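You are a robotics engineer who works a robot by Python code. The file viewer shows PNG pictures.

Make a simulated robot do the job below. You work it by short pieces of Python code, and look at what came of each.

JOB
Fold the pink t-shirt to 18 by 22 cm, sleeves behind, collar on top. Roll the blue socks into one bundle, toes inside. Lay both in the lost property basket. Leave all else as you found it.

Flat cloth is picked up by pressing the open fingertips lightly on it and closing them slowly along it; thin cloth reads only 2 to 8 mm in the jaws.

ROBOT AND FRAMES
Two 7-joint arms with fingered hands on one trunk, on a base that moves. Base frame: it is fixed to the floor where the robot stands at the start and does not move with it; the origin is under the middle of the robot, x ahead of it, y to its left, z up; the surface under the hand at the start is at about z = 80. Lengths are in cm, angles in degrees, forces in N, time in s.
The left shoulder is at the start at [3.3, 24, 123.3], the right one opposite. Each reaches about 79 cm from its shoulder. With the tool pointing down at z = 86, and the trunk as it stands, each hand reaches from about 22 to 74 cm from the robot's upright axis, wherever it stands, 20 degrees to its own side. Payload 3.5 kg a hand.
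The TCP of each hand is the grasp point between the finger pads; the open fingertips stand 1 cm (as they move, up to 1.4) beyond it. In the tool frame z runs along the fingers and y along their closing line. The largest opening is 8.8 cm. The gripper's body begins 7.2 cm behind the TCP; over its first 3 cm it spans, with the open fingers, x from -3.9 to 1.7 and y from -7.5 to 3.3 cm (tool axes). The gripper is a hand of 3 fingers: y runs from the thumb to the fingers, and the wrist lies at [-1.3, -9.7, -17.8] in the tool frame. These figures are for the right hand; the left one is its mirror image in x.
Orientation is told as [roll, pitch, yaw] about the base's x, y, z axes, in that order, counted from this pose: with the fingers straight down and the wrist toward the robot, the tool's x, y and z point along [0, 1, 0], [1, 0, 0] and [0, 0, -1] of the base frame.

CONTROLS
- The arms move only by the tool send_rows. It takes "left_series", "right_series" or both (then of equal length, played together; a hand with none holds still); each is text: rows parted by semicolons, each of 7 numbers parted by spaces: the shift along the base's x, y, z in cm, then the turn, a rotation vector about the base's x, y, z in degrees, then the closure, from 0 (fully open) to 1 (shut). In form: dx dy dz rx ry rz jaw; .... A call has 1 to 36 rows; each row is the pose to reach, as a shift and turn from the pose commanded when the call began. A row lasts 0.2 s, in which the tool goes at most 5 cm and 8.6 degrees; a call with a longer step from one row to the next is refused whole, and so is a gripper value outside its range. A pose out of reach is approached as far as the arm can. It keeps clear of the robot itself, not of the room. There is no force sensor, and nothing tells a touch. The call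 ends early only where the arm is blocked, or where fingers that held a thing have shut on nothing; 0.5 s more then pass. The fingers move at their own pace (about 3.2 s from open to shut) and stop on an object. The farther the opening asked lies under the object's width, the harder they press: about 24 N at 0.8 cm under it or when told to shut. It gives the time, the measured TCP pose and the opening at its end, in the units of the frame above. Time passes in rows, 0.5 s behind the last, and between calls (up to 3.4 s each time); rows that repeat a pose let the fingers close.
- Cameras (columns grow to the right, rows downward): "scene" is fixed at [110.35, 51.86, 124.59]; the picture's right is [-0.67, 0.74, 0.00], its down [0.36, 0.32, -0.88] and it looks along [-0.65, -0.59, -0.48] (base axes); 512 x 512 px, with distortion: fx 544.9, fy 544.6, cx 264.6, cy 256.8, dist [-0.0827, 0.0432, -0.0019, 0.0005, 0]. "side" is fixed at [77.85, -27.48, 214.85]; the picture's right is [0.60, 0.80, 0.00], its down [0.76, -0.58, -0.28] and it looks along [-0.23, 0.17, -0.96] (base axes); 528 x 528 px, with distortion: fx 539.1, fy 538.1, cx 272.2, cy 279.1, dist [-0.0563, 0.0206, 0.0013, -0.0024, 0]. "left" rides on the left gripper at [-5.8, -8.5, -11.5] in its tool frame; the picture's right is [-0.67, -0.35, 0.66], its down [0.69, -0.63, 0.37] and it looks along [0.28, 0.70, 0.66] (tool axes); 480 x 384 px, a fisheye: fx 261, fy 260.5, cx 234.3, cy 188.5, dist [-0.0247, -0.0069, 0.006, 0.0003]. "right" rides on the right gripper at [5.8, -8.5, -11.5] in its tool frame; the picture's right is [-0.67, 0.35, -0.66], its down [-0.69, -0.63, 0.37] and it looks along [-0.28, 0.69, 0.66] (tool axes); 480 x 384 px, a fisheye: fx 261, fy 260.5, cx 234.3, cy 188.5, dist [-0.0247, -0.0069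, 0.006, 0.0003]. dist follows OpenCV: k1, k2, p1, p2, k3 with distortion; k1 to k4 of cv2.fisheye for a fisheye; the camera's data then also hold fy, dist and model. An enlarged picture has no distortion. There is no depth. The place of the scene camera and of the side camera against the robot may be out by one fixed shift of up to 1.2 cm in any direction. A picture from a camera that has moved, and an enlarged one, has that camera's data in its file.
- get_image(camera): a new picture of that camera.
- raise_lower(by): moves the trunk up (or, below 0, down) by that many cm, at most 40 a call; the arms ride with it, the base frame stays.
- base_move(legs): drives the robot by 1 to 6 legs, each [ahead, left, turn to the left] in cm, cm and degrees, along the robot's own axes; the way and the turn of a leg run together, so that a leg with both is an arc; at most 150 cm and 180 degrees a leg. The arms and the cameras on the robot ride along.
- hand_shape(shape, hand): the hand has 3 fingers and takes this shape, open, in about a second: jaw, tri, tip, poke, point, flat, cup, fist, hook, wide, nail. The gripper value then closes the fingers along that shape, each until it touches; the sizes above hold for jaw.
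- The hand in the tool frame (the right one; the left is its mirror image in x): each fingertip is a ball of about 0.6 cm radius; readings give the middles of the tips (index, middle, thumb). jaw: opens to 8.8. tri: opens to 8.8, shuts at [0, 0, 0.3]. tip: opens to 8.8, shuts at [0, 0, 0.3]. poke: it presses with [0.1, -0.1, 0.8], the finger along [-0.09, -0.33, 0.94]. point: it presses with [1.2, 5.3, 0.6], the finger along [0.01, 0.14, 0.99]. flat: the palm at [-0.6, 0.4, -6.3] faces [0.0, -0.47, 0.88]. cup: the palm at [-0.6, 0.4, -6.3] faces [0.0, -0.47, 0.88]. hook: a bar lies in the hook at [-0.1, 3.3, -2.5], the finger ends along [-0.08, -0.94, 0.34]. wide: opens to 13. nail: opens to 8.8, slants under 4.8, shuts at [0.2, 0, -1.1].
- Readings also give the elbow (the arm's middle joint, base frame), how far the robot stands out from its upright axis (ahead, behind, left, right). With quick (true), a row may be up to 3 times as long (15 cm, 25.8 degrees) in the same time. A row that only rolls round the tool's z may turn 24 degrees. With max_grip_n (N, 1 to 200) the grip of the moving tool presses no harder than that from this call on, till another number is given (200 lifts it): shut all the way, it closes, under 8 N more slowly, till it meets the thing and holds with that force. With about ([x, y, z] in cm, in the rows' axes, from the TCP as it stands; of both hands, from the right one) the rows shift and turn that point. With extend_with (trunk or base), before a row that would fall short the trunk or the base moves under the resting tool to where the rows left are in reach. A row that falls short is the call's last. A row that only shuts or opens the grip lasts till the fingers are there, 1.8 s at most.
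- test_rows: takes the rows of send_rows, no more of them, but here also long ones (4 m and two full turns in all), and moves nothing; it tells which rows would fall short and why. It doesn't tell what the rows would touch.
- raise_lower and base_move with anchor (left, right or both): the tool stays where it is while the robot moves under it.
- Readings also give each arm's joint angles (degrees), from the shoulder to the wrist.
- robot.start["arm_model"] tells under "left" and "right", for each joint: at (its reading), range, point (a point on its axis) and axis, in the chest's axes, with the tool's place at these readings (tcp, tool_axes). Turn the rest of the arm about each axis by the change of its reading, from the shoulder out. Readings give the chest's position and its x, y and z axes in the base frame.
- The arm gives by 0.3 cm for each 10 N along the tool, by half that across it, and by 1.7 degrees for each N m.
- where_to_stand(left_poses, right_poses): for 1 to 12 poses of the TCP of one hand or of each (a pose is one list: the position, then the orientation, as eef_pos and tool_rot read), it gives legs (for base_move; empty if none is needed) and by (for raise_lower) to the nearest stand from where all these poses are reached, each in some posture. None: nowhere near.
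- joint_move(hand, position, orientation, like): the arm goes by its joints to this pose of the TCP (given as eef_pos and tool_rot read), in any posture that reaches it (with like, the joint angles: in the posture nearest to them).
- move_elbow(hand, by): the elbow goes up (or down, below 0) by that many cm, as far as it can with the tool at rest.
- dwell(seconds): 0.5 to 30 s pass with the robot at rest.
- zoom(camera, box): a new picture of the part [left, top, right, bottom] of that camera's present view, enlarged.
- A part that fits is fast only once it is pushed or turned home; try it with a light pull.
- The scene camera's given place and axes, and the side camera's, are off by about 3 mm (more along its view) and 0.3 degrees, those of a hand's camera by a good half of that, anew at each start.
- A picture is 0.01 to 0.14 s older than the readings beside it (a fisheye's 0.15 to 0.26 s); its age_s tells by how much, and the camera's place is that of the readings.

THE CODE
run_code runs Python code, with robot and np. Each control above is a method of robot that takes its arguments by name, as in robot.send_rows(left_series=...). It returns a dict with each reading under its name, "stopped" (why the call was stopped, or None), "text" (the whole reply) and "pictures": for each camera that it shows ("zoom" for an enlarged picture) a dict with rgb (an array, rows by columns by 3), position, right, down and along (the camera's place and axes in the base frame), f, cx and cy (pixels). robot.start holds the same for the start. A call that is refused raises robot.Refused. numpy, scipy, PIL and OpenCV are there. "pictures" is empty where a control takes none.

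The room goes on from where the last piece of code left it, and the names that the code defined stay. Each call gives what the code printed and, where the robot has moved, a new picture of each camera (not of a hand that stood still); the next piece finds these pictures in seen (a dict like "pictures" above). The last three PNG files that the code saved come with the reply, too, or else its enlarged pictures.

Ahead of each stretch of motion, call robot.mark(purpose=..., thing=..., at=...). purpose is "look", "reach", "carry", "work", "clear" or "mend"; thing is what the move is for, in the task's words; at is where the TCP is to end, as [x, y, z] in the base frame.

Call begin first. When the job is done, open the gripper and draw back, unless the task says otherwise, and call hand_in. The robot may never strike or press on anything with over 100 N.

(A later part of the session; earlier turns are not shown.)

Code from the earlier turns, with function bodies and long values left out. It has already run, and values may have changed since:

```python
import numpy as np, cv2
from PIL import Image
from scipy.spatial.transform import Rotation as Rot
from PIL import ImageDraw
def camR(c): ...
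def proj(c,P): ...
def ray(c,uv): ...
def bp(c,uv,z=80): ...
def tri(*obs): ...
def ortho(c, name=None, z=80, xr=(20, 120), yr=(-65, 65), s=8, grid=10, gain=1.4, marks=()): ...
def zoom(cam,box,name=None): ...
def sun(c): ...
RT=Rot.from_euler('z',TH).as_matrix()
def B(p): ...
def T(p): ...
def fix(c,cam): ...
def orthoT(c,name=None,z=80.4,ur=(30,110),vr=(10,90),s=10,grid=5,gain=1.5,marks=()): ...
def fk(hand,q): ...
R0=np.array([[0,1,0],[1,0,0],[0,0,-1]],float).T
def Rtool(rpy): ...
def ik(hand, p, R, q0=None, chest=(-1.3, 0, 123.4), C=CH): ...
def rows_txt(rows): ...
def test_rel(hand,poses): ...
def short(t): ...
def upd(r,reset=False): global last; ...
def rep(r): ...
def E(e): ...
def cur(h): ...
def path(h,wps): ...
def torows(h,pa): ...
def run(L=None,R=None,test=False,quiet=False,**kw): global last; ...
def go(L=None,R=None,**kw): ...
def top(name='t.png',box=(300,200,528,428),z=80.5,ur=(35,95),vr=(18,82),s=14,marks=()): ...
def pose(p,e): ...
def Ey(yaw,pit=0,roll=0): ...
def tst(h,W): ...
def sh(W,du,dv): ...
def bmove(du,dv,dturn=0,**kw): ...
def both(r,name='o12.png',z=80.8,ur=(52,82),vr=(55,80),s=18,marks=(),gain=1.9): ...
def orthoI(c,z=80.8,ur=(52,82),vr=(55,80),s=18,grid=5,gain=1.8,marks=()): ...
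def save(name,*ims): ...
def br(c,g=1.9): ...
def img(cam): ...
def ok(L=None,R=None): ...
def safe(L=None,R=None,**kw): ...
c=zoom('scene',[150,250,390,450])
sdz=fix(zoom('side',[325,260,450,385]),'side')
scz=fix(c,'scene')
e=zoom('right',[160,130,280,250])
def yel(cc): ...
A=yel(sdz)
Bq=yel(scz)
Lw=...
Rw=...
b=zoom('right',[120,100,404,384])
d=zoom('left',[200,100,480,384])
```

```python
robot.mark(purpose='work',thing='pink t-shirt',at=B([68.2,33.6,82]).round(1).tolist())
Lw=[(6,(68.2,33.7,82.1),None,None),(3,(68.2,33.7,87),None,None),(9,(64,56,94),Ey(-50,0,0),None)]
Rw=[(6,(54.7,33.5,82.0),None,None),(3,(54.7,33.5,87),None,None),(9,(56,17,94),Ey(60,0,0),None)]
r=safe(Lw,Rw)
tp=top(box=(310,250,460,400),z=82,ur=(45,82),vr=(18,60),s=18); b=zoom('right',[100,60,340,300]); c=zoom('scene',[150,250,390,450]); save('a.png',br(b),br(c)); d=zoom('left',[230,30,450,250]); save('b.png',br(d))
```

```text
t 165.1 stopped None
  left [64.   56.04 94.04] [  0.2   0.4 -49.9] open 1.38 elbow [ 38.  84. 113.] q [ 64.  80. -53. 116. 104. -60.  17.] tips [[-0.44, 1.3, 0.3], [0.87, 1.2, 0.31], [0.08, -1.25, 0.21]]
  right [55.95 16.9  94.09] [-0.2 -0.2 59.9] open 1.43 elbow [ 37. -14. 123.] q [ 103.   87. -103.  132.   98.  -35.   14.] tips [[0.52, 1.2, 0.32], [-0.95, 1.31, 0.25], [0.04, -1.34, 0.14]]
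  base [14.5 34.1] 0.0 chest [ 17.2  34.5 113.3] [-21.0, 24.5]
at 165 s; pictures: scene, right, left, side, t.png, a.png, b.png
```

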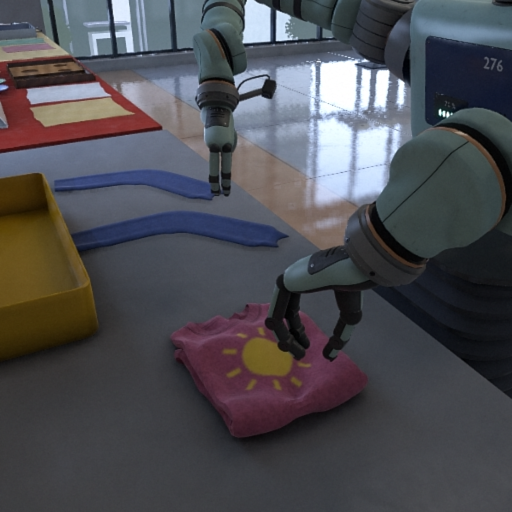

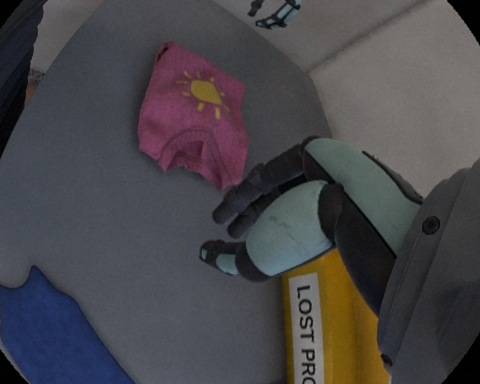

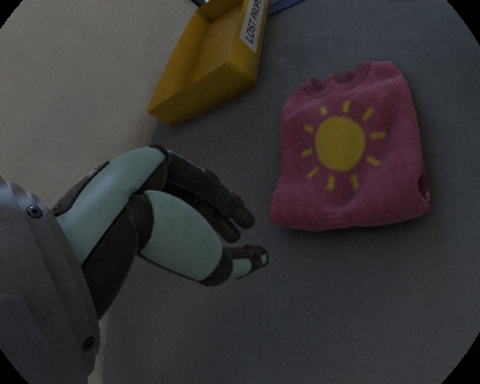

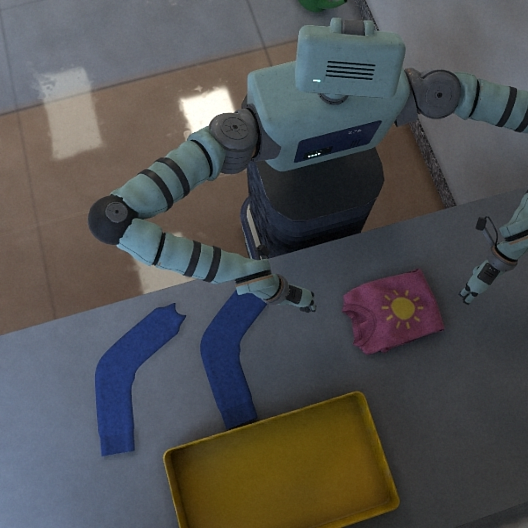

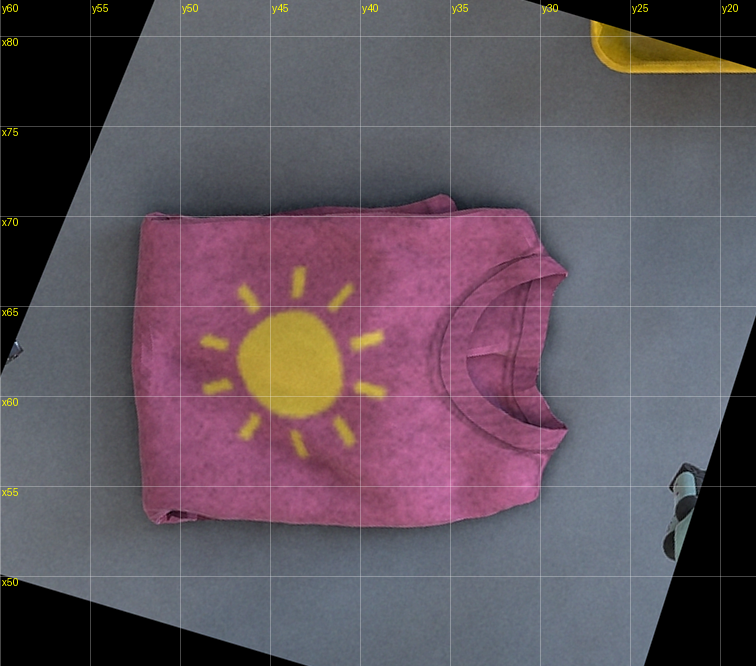

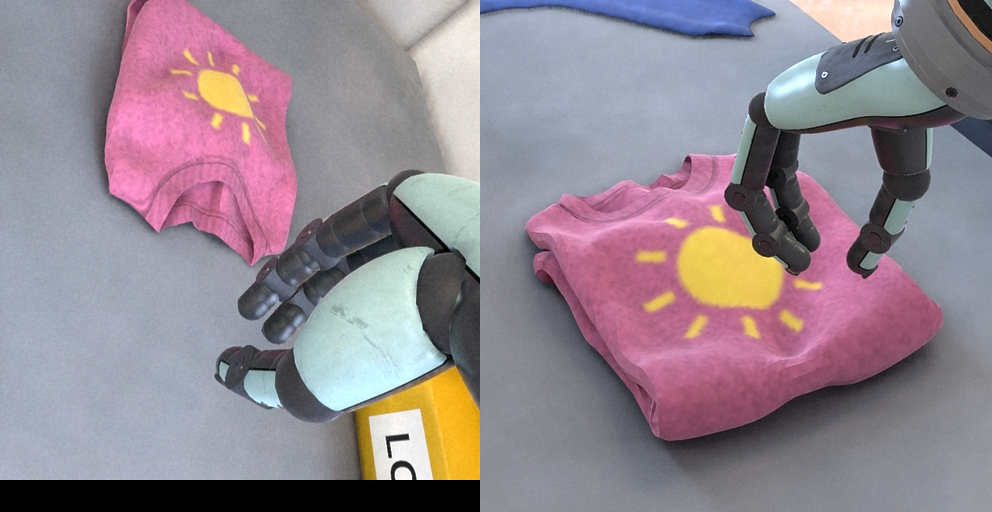

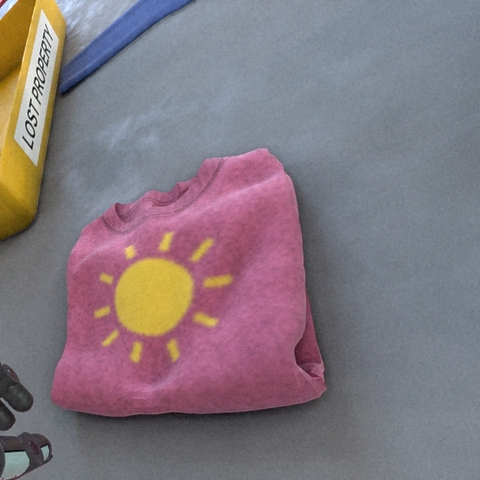

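```python
def wts(Lp=None,Rp=None,du=0,dv=0):
    kw={}
    if Lp: kw['left_poses']=[pose((p[0]-du,p[1]-dv,p[2]),e) for p,e in Lp]
    if Rp: kw['right_poses']=[pose((p[0]-du,p[1]-dv,p[2]),e) for p,e in Rp]
    return robot.where_to_stand(**kw)['text'].replace('\n',' ')
print('A: by the fold corners')
for yl,yr,pit in ((-90,90,-30),(-70,70,-35),(-60,60,-45),(-45,60,-35)):
  for dv in (-22,-28):
    Lp=[((93.5,2,110),Ey(yl,pit,0)),((93.5,4,100),Ey(yl,pit,0)),((93.5,20,83),Ey(yl,pit,-10))]
    Rp=[((83.5,2,110),Ey(yr,pit/2,0)),((83.5,4,100),Ey(yr,pit/2,0)),((83.5,20,83),Ey(yr,pit/2,-10))]
    print(yl,yr,pit,dv,wts(Lp,Rp,0,dv))
print('I: by the near edge')
for um,pit in ((99,-45),(99,-60),(96,-45),(96,-60)):
    Lp=[((um,19,106),Ey(-10,pit)),((um,19,97),Ey(-10,pit)),((85,19,83),Ey(-10,-5))]
    Rp=[((um,4,106),Ey(10,pit)),((um,4,97),Ey(10,pit)),((85,4,83),Ey(10,-5))]
    print(um,pit,wts(Lp,Rp,0,-22.5))
```

```text
A: by the fold corners
-90 90 -30 -22 legs: [[15.0, -7.5, 0.0]] by: -10.0
-90 90 -30 -28 legs: [[15.0, 0.0, 0.0]] by: -10.0
-70 70 -35 -22 legs: [[15.0, -7.5, 0.0]] by: -10.0
-70 70 -35 -28 legs: [[15.0, 0.0, 0.0]] by: -10.0
-60 60 -45 -22 legs: [[15.0, 0.0, 0.0]] by: -10.0
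-60 60 -45 -28 legs: [[15.0, 0.0, 0.0]] by: -10.0
-45 60 -35 -22 legs: [[15.0, -7.5, 0.0]] by: -10.0
-45 60 -35 -28 legs: [[15.0, 0.0, 0.0]] by: -10.0
I: by the near edge
99 -45 legs: [[7.5, 0.0, 0.0]] by: -10.0
99 -60 legs: [[7.5, 0.0, 0.0]] by: -10.0
96 -45 legs: [[7.5, 0.0, 0.0]] by: -10.0
96 -60 legs: [[7.5, 0.0, 0.0]] by: -10.0
at 165 s; pictures: scene, side
```

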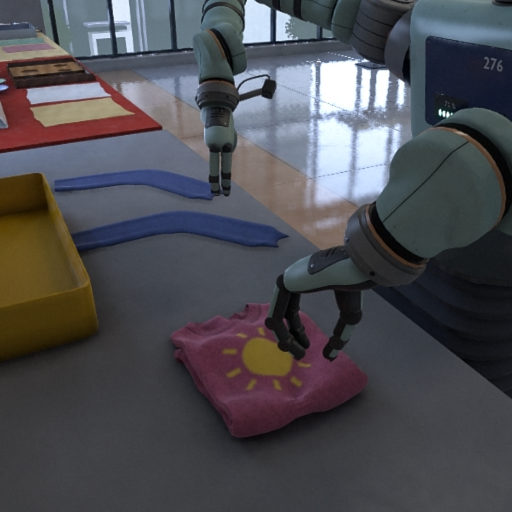

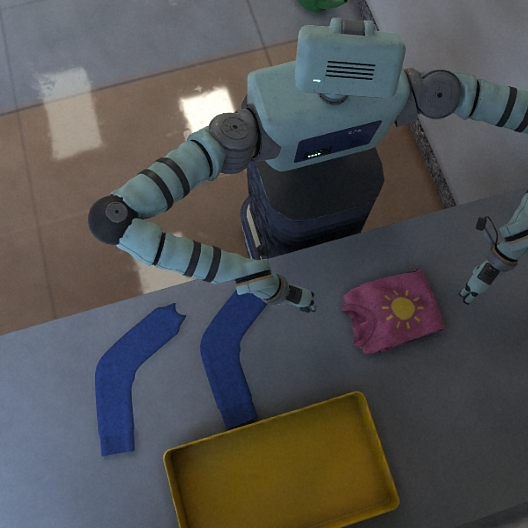

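```python
for p,e,nm in [((99,19,106),Ey(-10,-60),'top99'),((94,19,106),Ey(-10,-60),'top94'),((90,19,106),Ey(-10,-60),'top90'),((99,19,97),Ey(-10,-60),'td99'),((97,19,97),Ey(-10,-60),'td97'),((95,19,97),Ey(-10,-60),'td95'),((85,19,83),Ey(-10,-5),'end5'),((85,19,83),Ey(-10,-20),'end20'),((99,19,97),Rot.from_euler('z',-15,degrees=True)*Ey(0,-60),'td99 yaw')]:
    print(nm,wts([(p,e)],None,0,-22.5),'|',wts(None,[((p[0],4,p[2]),Rot.from_matrix(np.diag([1,-1,1])@e.as_matrix()@np.diag([1,-1,1])))],0,-22.5))
print(last['chest position'],last['chest axes'])
Cn=RT.T@np.array(last['chest axes']).T; ch=T(last['chest position'])
for u in (90,93,96,99):
    print(u,ik('left',(u,41.5,97),Ey(-10,-60).as_matrix()@R0,q0=[70,10,-20,30,10,-40,40],chest=ch,C=Cn))
```

```text
top99 legs: [[7.5, 0.0, 0.0]] by: -10.0 | legs: [[7.5, 0.0, 0.0]] by: -10.0
top94 legs: [[7.5, 0.0, 0.0]] by: 0.0 | legs: [[7.5, 0.0, 0.0]] by: 0.0
top90 legs: [] by: -10.0 | legs: [] by: -10.0
td99 legs: [[7.5, 0.0, 0.0]] by: -10.0 | legs: [[7.5, 0.0, 0.0]] by: -10.0
td97 legs: [] by: -20.0 | legs: [] by: -20.0
td95 legs: [] by: -20.0 | legs: [] by: -20.0
end5 legs: [] by: -20.0 | legs: [] by: -20.0
end20 legs: [] by: -10.0 | legs: [] by: -10.0
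td99 yaw legs: [[7.5, 0.0, 0.0]] by: -10.0 | legs: [[7.5, 0.0, 0.0]] by: -10.0
[28.2, 26.24, 113.27] [[0.9235, -0.3482, -0.1607], [0.3528, 0.9357, -0.0001], [0.1504, -0.0566, 0.987]]
90 (array([ 52.,   2.,  -9.,  69., -42., -24.,  54.]), 0.0, array([44., 55., 92.]))
93 (array([ 59.,   9., -19.,  57., -51., -26.,  78.]), 0.0, array([47., 57., 96.]))
96 (array([ 71.,  14., -38.,  41., -56., -29., 107.]), 0.01, array([ 50.,  57., 101.]))
99 (array([ 86.,   8., -75.,  11., -53., -29., 147.]), 0.71, array([ 51.,  51., 106.]))
at 165 s; pictures: scene, side
```

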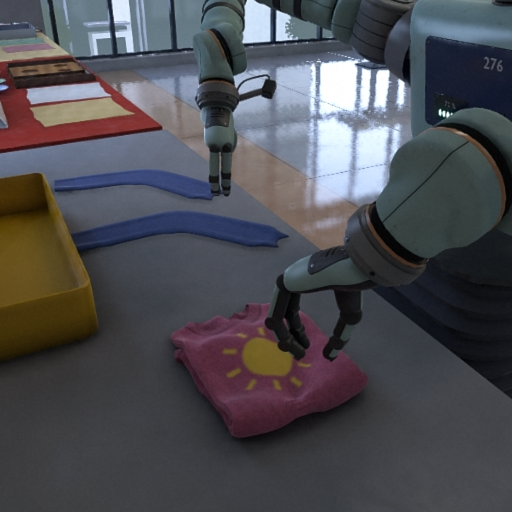

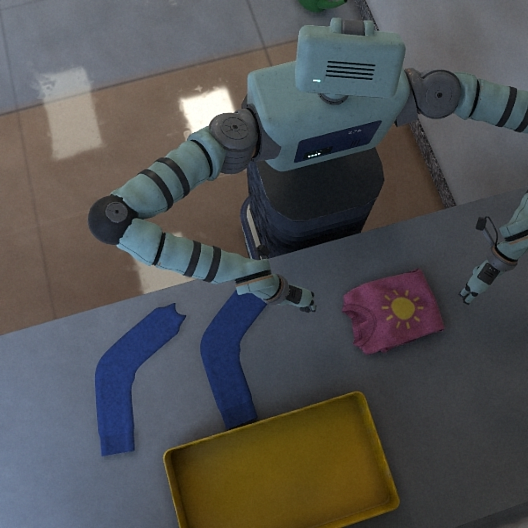

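```python
robot.mark(purpose='reach',thing='pink t-shirt',at=B([66,51.5,82.1]).round(1).tolist())
Lw=[(10,(66.2,52.6,88),Ey(-88,0,-25),0.52),(4,(66.2,52.0,84),None,None)]
Rw=[(10,(57.0,49.5,89),Ey(88,0,-20),0.52),(4,(57.0,52.0,84),Ey(88,0,-23),None)]
L2=[(2,(66.2,51.5,82.05),None,None),(8,(66.2,50.2,81.5),Ey(-88,0,-27),1.0),(6,(66.2,47,93),Ey(-88,0,-15),None),(6,(66.2,53.5,82.3),Ey(-88,0,-25),None),(3,(66.2,56,86),None,None)]
R2=[(2,(57,51.5,82.0),None,None),(8,(57,50.2,81.7),None,1.0),(6,(57,47,93),Ey(88,0,-15),None),(6,(57,53.5,82.3),Ey(88,0,-23),None),(3,(57,55.5,86),Ey(88,0,-10),None)]
print(ok([(1,p,e,j) for n,p,e,j in Lw+L2],[(1,p,e,j) for n,p,e,j in Rw+R2]))
go(Lw,Rw,test=True)
```

```text
True
left rows 14 max step 1.11 4.5
right rows 14 max step 4.98 3.4
every row is in reach
at 165 s; pictures: scene, side
```

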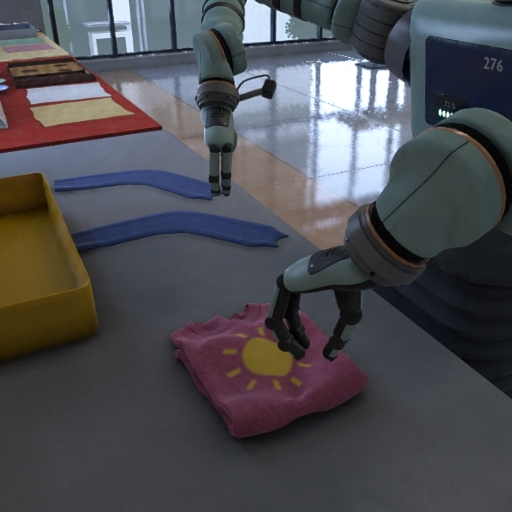

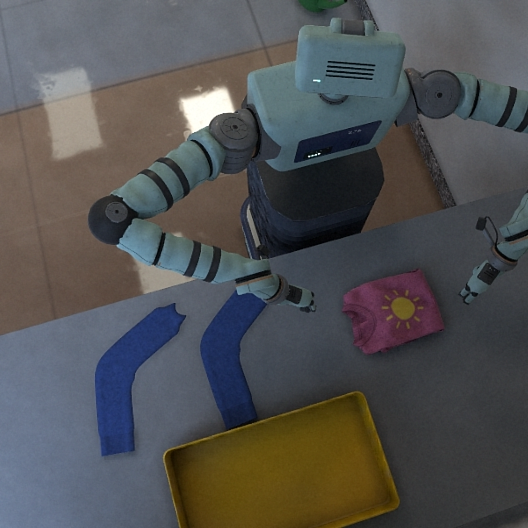

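```python
robot.mark(purpose='mend',thing='pink t-shirt',at=B([66,51.5,82.1]).round(1).tolist())
Lw=[(11,(66.2,52.6,88),Ey(-88,0,-25),0.52),(4,(66.2,52.0,84),None,None),(2,(66.2,51.5,82.05),None,None)]
Rw=[(11,(57.0,49.5,89),Ey(88,0,-20),0.52),(4,(57.0,52.0,84),Ey(88,0,-23),None),(2,(57,51.5,82.0),None,None)]
r=safe(Lw,Rw)
b=zoom('right',[120,130,374,384]); d=zoom('left',[170,60,480,370]); c=zoom('scene',[170,280,400,510]); save('a.png',br(b),br(d)); save('b.png',br(c))
```

```text
t 169.6 stopped None
  left [66.13 51.6  82.1 ] [ -1.  -24.9 -87.7] open 4.21 elbow [40. 78. 99.] q [ 45.  52. -40.  79. 144. -74. -60.] tips [[-0.53, 2.71, 0.28], [0.9, 2.71, 0.28], [0.05, -2.72, 0.19]]
  right [57.01 51.38 82.01] [-0.8 23.  88. ] open 4.11 elbow [ 51.  23. 113.] q [104.   2. -98.  64. 119. -62.   9.] tips [[0.41, 2.75, 0.25], [-0.9, 2.68, 0.42], [0.06, -2.71, 0.21]]
  base [14.5 34.1] 0.0 chest [ 17.3  34.7 113.1] [-21.0, 24.5]
at 170 s; pictures: scene, right, left, side, a.png, b.png
```

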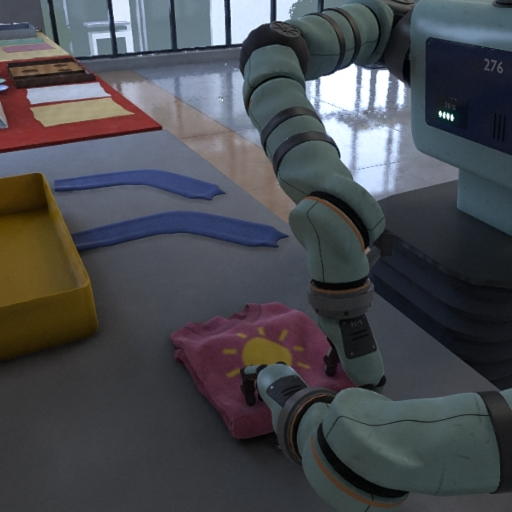

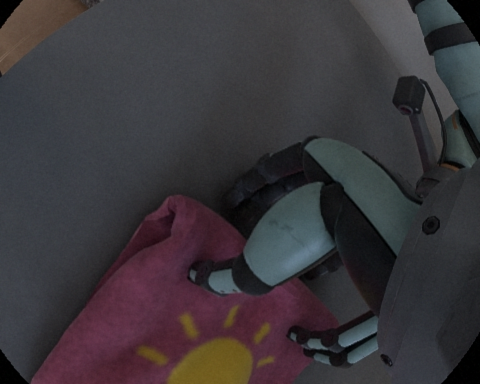

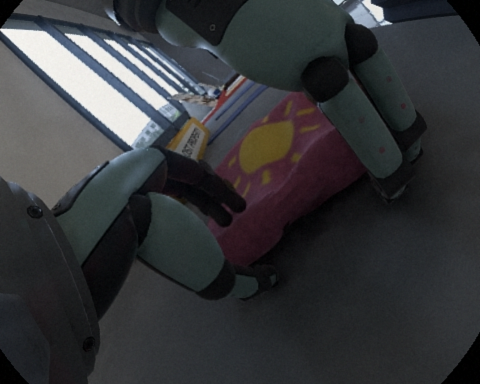

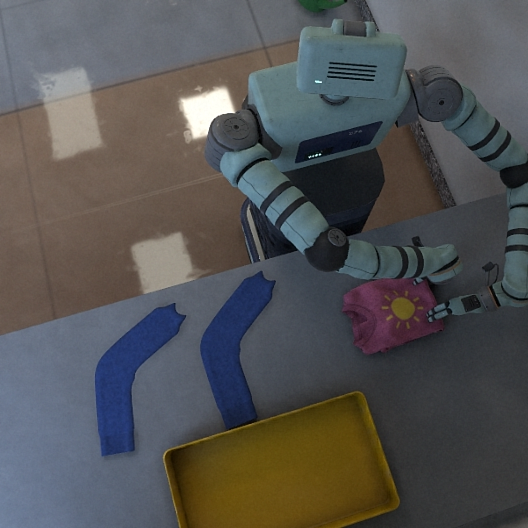

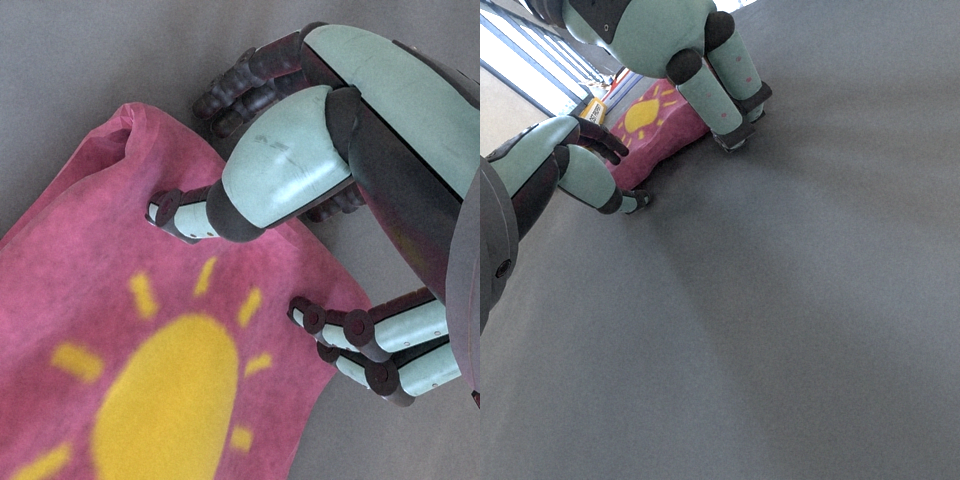

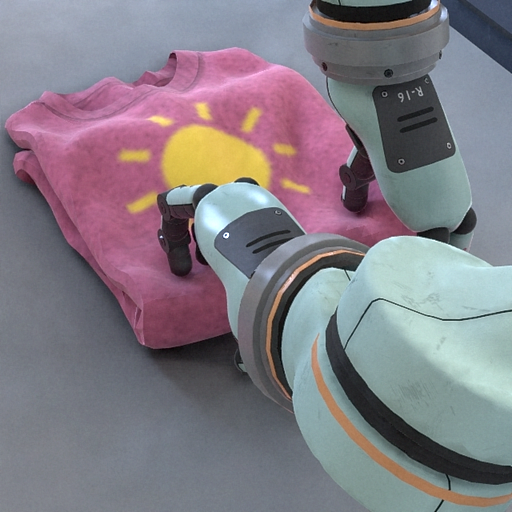

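```python
robot.mark(purpose='mend',thing='pink t-shirt',at=B([66.2,46.5,93]).round(1).tolist())
L2=[(3,(66.2,50.7,81.9),Ey(-88,0,-27),0.62),(5,(66.2,50.0,81.5),Ey(-88,0,-28),1.0),(3,None,None,None),(7,(66.3,46.5,93),Ey(-88,0,-15),None)]
R2=[(3,(57,50.7,81.85),None,0.62),(5,(57,50.0,81.55),None,1.0),(3,None,None,None),(7,(56.9,46.5,93),Ey(88,0,-15),None)]
r=safe(L2,R2,max_grip_n=12)
b=zoom('right',[60,130,374,384]); d=zoom('left',[170,60,480,370]); c=zoom('scene',[150,220,400,470]); save('a.png',br(b),br(d)); save('b.png',br(c))
```

```text
t 174.4 stopped None
  left [66.37 46.45 92.94] [ -0.6 -15.1 -87.8] open 0.99 elbow [ 44.  78. 106.] q [ 62.  58. -48.  93. 135. -70. -34.] tips [[-0.49, 1.02, 0.31], [0.98, 0.99, 0.31], [-0.07, -0.62, 0.12]]
  right [56.92 46.42 93.04] [-0.6 15.1 88.1] open 0.83 elbow [ 52.  14. 121.] q [112.  23. -92.  89. 121. -59.  12.] tips [[0.55, 0.93, 0.4], [-0.91, 0.9, 0.28], [0.01, -0.73, 0.06]]
  base [14.5 34.1] 0.0 chest [ 17.3  34.6 113.2] [-21.0, 24.5]
at 175 s; pictures: scene, right, left, side, a.png, b.png
```

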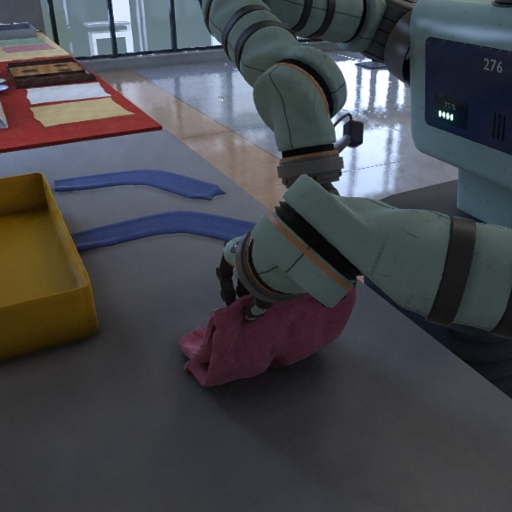

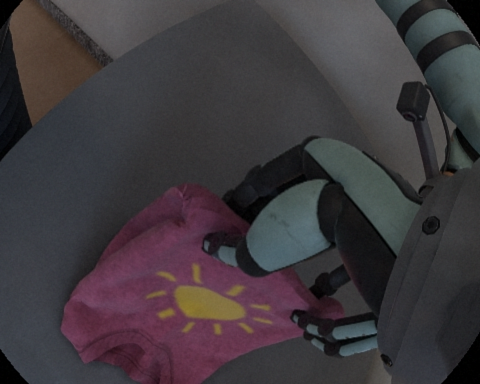

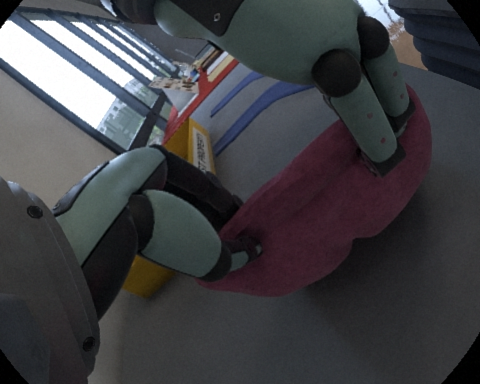

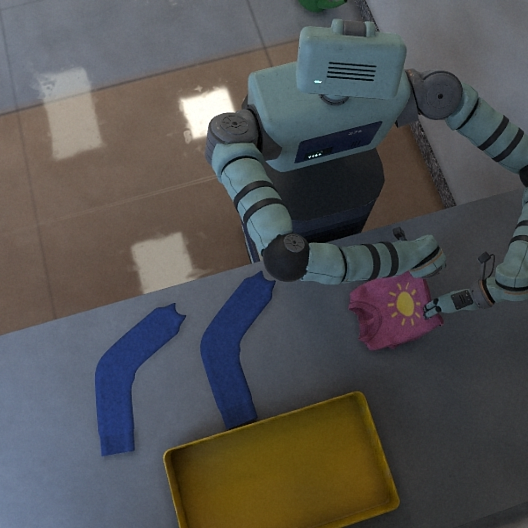

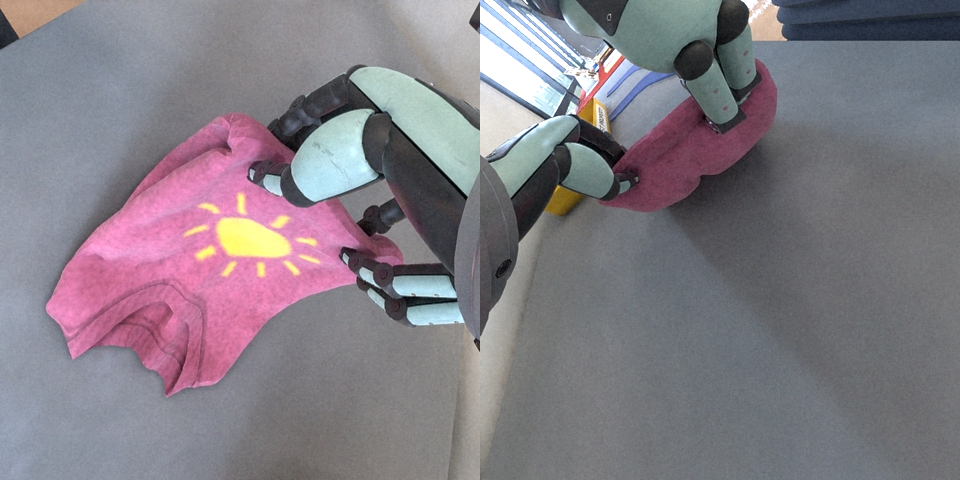

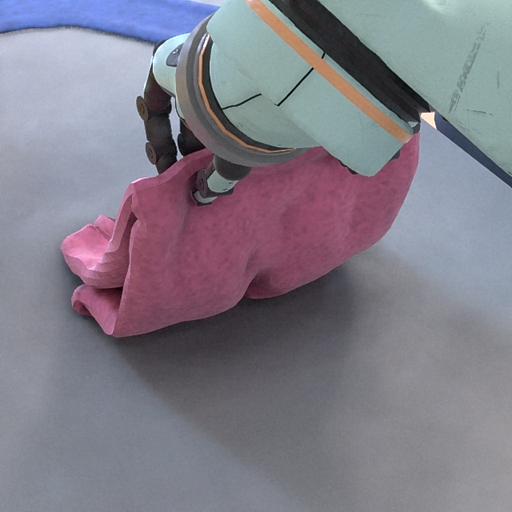

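```python
robot.mark(purpose='mend',thing='pink t-shirt',at=B([66.3,54,82.1]).round(1).tolist())
L2=[(4,(66.3,51.5,88.3),Ey(-88,0,-22),None),(4,(66.3,54.3,82.1),Ey(-88,0,-27),None)]
R2=[(4,(56.9,51.5,88.3),Ey(88,0,-20),None),(4,(56.9,54.3,82.1),Ey(88,0,-24),None)]
r=safe(L2,R2,quiet=True)
robot.mark(purpose='clear',thing='pink t-shirt',at=B([64,66,92]).round(1).tolist())
L3=[(5,(66.3,55.8,82.4),Ey(-88,0,-22),0.5),(3,(66.2,57.5,85.5),Ey(-88,0,-14),None),(3,(66,59,90),Ey(-80,0,-4),None),(11,(63,66,96),Ey(-40,0,0),0.58)]
R3=[(5,(56.9,55.6,82.4),Ey(88,0,-18),0.5),(3,(56.7,56.3,85.7),Ey(88,0,-8),None),(3,(56,53,91),Ey(84,0,0),None),(11,(57,17,95),Ey(45,0,0),0.58)]
r=safe(L3,R3)
tp=top(box=(320,245,470,395),z=82,ur=(45,82),vr=(22,64),s=18); b=zoom('right',[60,20,300,260]); c=zoom('scene',[160,270,400,490]); save('a.png',br(b),br(c)); d=zoom('left',[230,10,450,230]); save('b.png',br(d))
```

```text
t 183.5 stopped None
  left [62.96 65.99 96.02] [ -0.1   0.1 -39.9] open 3.72 elbow [ 31.  87. 117.] q [ 50.  94. -42. 114. 114. -55.   8.] tips [[-0.52, 2.52, 0.29], [0.98, 2.46, 0.31], [0.01, -2.49, 0.39]]
  right [56.98 16.87 95.07] [ 0.1  0.  45.2] open 3.74 elbow [ 37. -14. 124.] q [ 107.   87. -104.  135.   82.  -40.   46.] tips [[0.49, 2.56, 0.4], [-0.83, 2.52, 0.41], [0.03, -2.57, 0.3]]
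  base [14.5 34.1] 0.0 chest [ 17.1  34.5 113.3] [-21.0, 24.5]
at 183 s; pictures: scene, right, left, side, t.png, a.png, b.png
```

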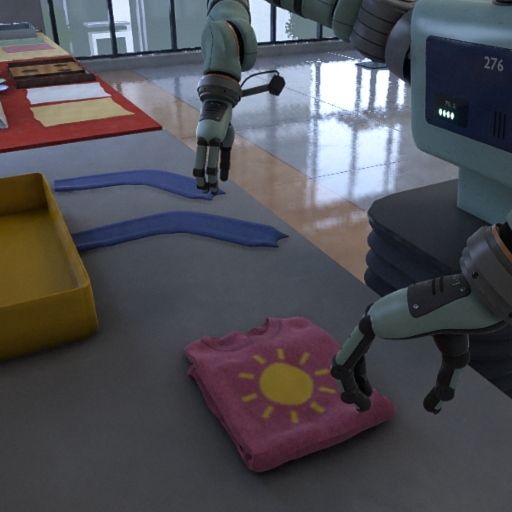

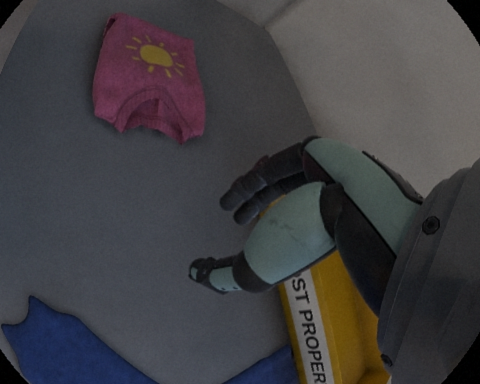

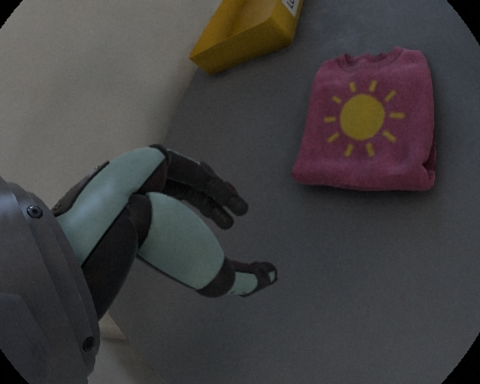

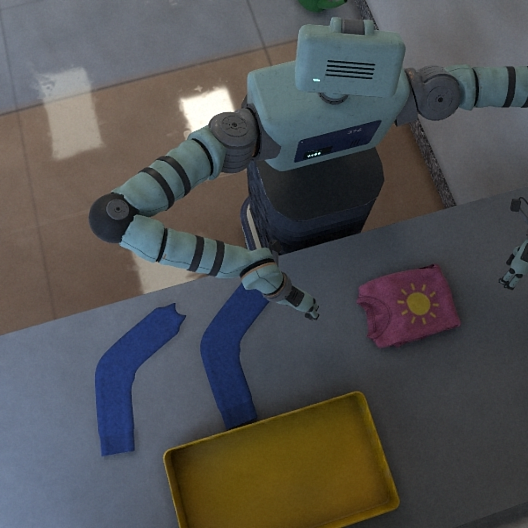

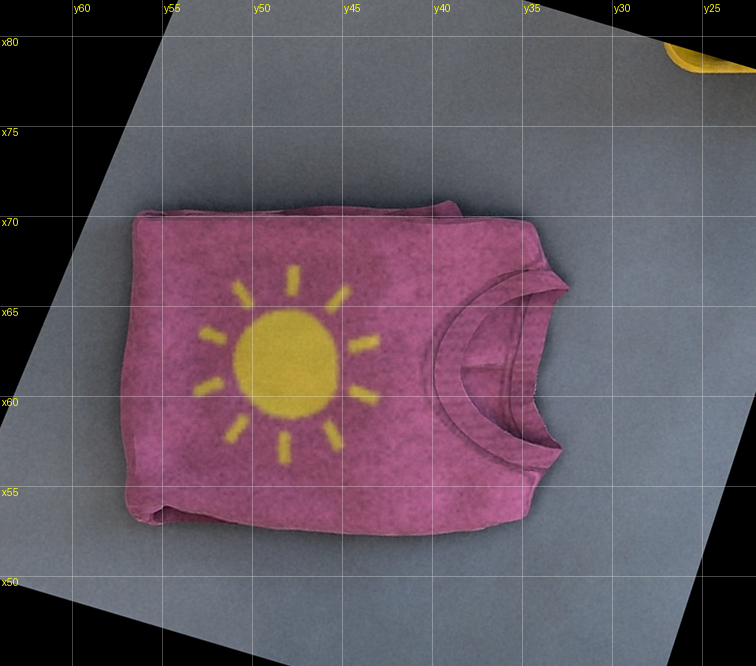

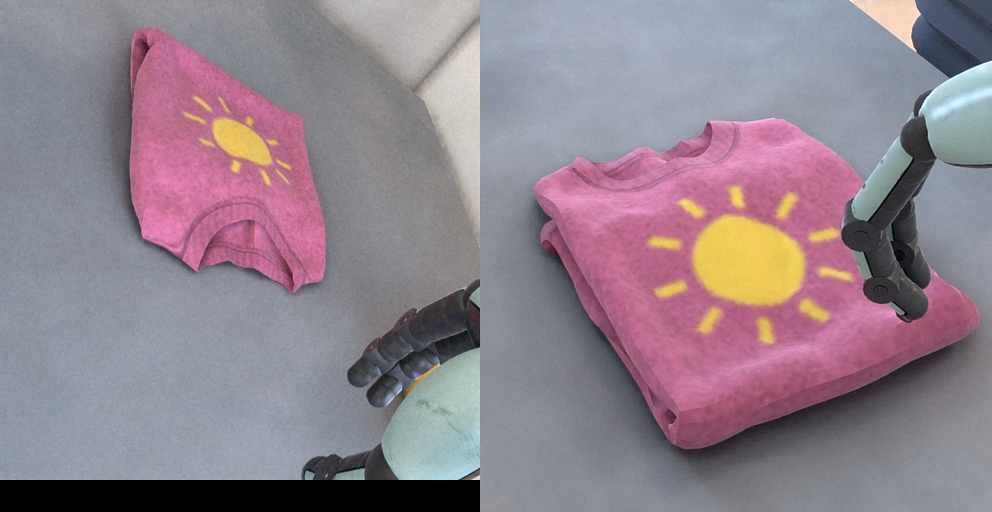

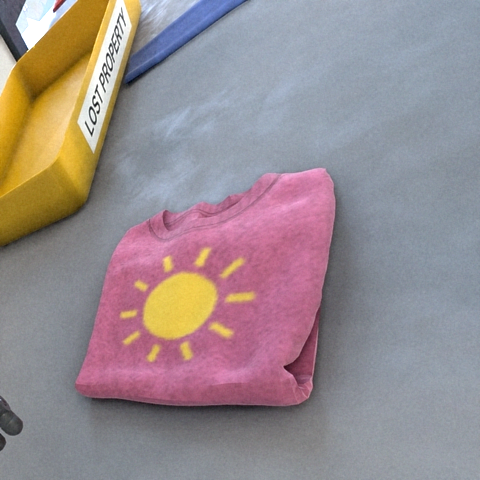

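```python
sdz=fix(zoom('side',[345,245,470,370]),'side'); scz=fix(zoom('scene',[210,370,410,500]),'scene'); dl=zoom('left',[280,100,450,230]); 
def pinkmask(c):
    im=c['rgb'].astype(float); im=cv2.GaussianBlur(im,(0,0),1.0)
    return (((im[...,0]-im[...,1])>0.22*im[...,0])&(im[...,0]>18)&(im[...,2]>0.45*im[...,0]))|(((im[...,1]-im[...,2])>25)&(im[...,0]>60))
def hull_slice(cams,maskf,u,vr,zr=(80,87),s=30,axis='v'):
    vs=np.arange(vr[1],vr[0],-1/s); zs=np.arange(zr[1],zr[0],-1/s); Z,V=np.meshgrid(zs,vs,indexing='ij')
    P=np.stack([np.full(V.size,u),V.ravel(),Z.ravel()],1) if axis=='v' else np.stack([V.ravel(),np.full(V.size,u),Z.ravel()],1)
    P=P@RT.T; cnt=np.zeros(V.size)
    for c in cams:
        m=maskf(c); uv=np.round(proj(c,P)).astype(int); ins=(uv[:,0]>=0)&(uv[:,1]>=0)&(uv[:,0]<m.shape[1])&(uv[:,1]<m.shape[0])
        val=np.ones(V.size); val[ins]=m[uv[ins,1],uv[ins,0]]; cnt+=val
    im=(255*(cnt.reshape(V.shape)/len(cams))**3).astype(np.uint8); I=Image.fromarray(im).convert('RGB'); D=ImageDraw.Draw(I,'RGBA')
    for v in np.arange(np.ceil(vr[0]),vr[1]): 
        D.line([((vr[1]-v)*s,0),((vr[1]-v)*s,I.height)],fill=(255,0,0,90))
        if v%2==0: D.text(((vr[1]-v)*s+2,2),f'{v:.0f}',fill=(0,255,0))
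    for z in np.arange(zr[0],zr[1]): D.line([(0,(zr[1]-z)*s),(I.width,(zr[1]-z)*s)],fill=(255,0,0,90)); D.text((2,(zr[1]-z)*s-10),f'{z:.0f}',fill=(0,255,0))
    return np.array(I)
cams=[sdz,dl,b,d,fix(c,'scene')]
cams=[sdz,d,b]
Image.fromarray(np.vstack([hull_slice(cams,pinkmask,u,(30,61)) for u in (56,61.5,67)])).save('a.png')
save('b.png',br(scz),br(dl)); save('c.png',br(sdz))
```

```text
at 183 s; pictures: a.png, b.png, c.png
```

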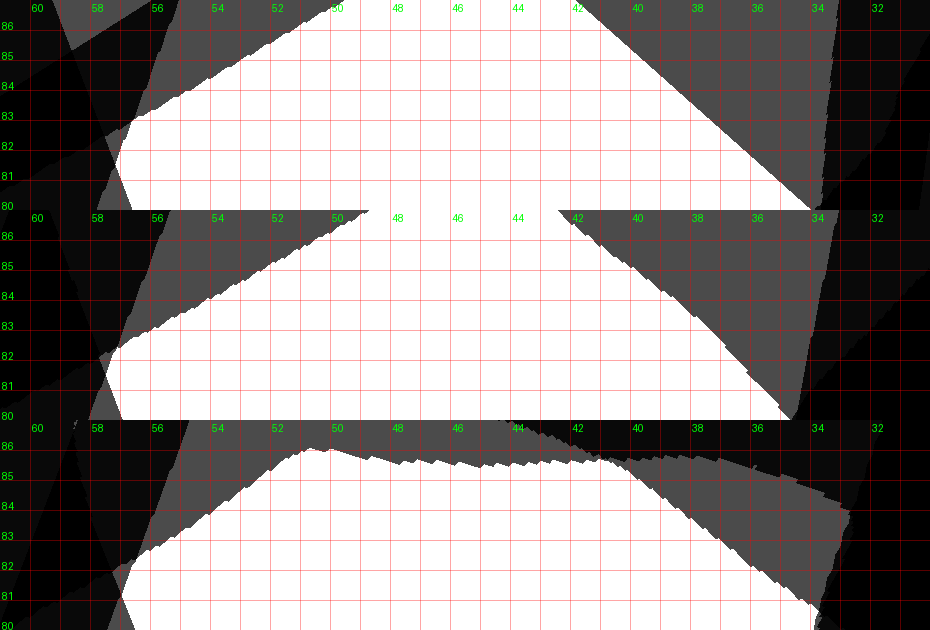

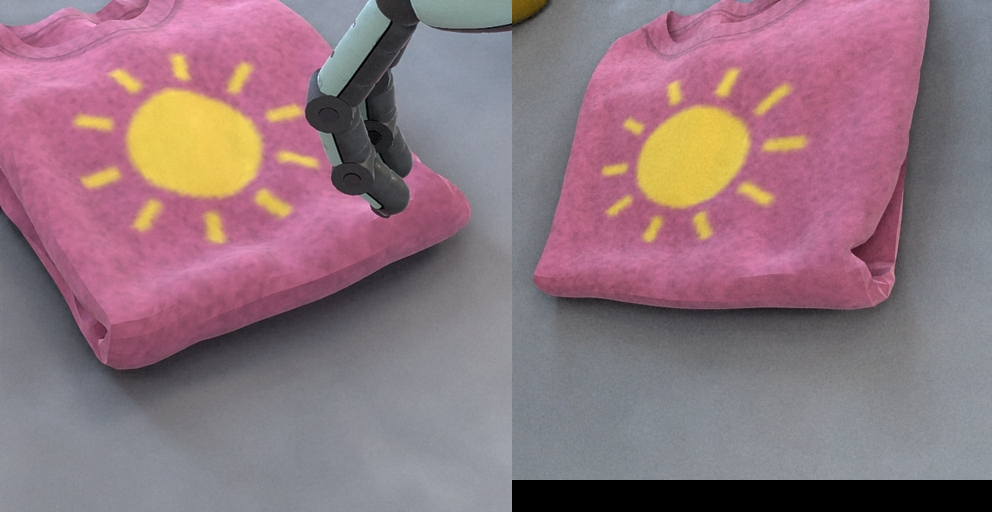

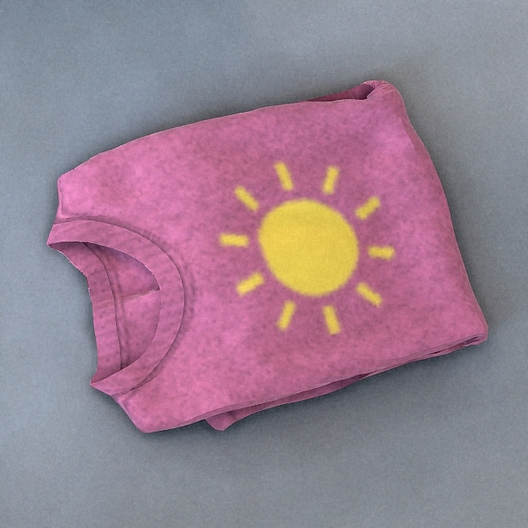

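```python
robot.mark(purpose='mend',thing='pink t-shirt',at=B([66.8,56.8,82]).round(1).tolist())
Lw=[(13,(66.8,55.4,87.5),Ey(-88,0,0),0.58),(4,(66.8,55.3,81.9),None,None)]
Rw=[(13,(56.5,55.2,88),Ey(88,0,0),0.58),(4,(56.5,55.5,81.9),None,None)]
go(Lw,Rw,test=True)
r=safe(Lw,Rw)
b=zoom('right',[100,130,374,384]); d=zoom('left',[170,60,480,370]); save('a.png',br(b),br(d))
```

```text
left rows 17 max step 1.58 3.7
right rows 17 max step 5.0 3.3
every row is in reach
t 188.0 stopped None
  left [66.86 55.38 81.88] [ -0.    0.1 -87.9] open 3.69 elbow [ 42.  79. 103.] q [ 54.  57. -48.  85. 124. -78. -40.] tips [[-0.52, 2.52, 0.29], [0.92, 2.45, 0.33], [0.01, -2.49, 0.39]]
  right [56.56 55.44 81.92] [ 0.3  0.  88.2] open 3.67 elbow [ 52.  19. 109.] q [ 94.   8. -91.  73. 102. -40.   4.] tips [[0.49, 2.56, 0.4], [-0.84, 2.38, 0.41], [0.03, -2.5, 0.3]]
  base [14.5 34.1] 0.0 chest [ 17.2  34.6 113.2] [-21.0, 24.5]
at 188 s; pictures: scene, right, left, side, a.png
```

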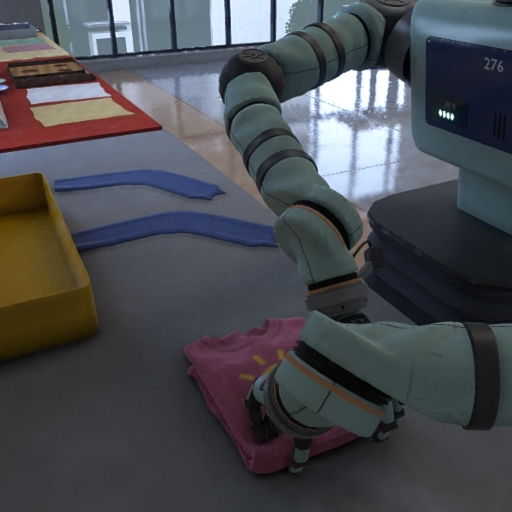

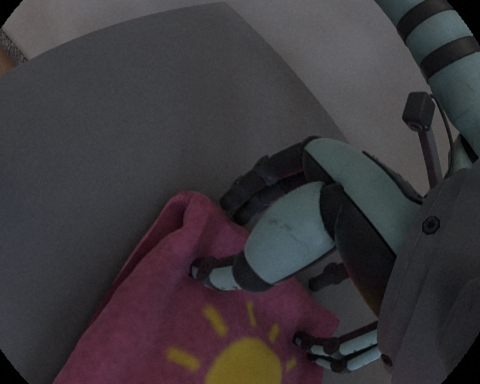

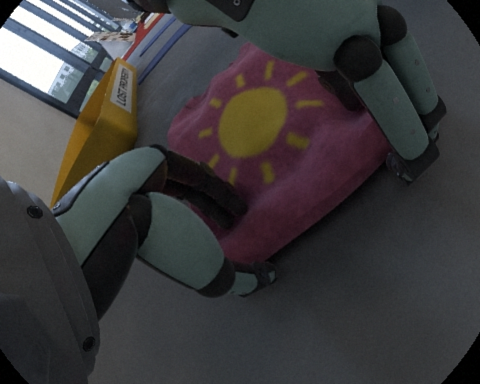

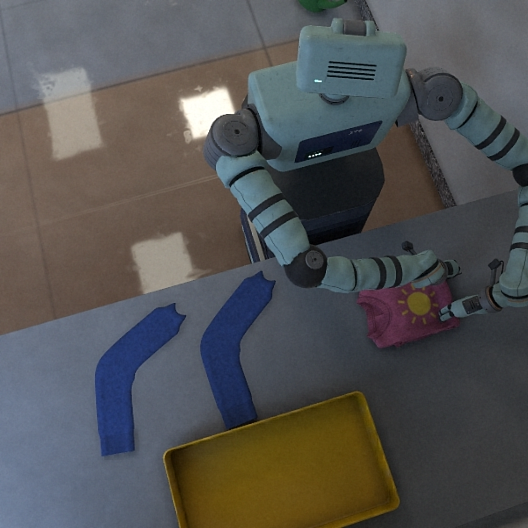

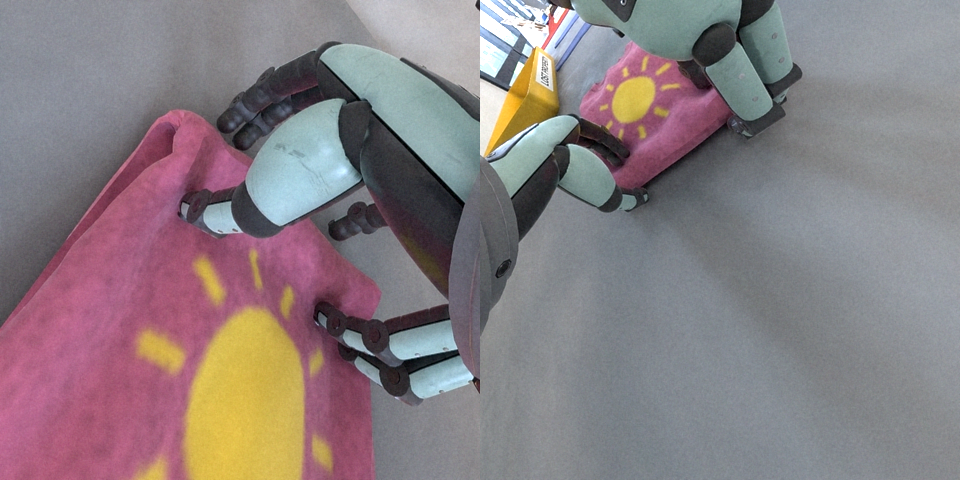

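```python
r=safe([(9,(66.8,56.5,82.0),None,1.0),(3,None,None,None)],[(9,(56.5,56.7,82.0),None,1.0),(3,None,None,None)])
tp=top(box=(320,245,470,395),z=82,ur=(45,82),vr=(22,64),s=18)
b=zoom('right',[100,130,374,384]); d=zoom('left',[170,60,420,310]); c=zoom('scene',[160,280,400,510]); save('a.png',br(b),br(d)); save('b.png',br(c))
```

```text
t 191.2 stopped None
  left [66.86 56.53 81.97] [  0.    0.2 -87.9] open 0.78 elbow [ 42.  79. 103.] q [ 54.  58. -48.  84. 126. -78. -41.] tips [[-0.47, 0.84, 0.28], [1.04, 0.92, 0.28], [0.01, -0.8, 0.13]]
  right [56.53 56.63 82.08] [ 0.2  0.  88.2] open 0.86 elbow [ 51.  20. 110.] q [ 95.   6. -92.  70. 104. -39.   3.] tips [[0.53, 0.84, 0.13], [-1.09, 0.73, 0.2], [0.01, -0.79, 0.21]]
  base [14.5 34.1] 0.0 chest [ 17.2  34.6 113.2] [-21.0, 24.5]
at 192 s; pictures: scene, right, left, side, t.png, a.png, b.png
```

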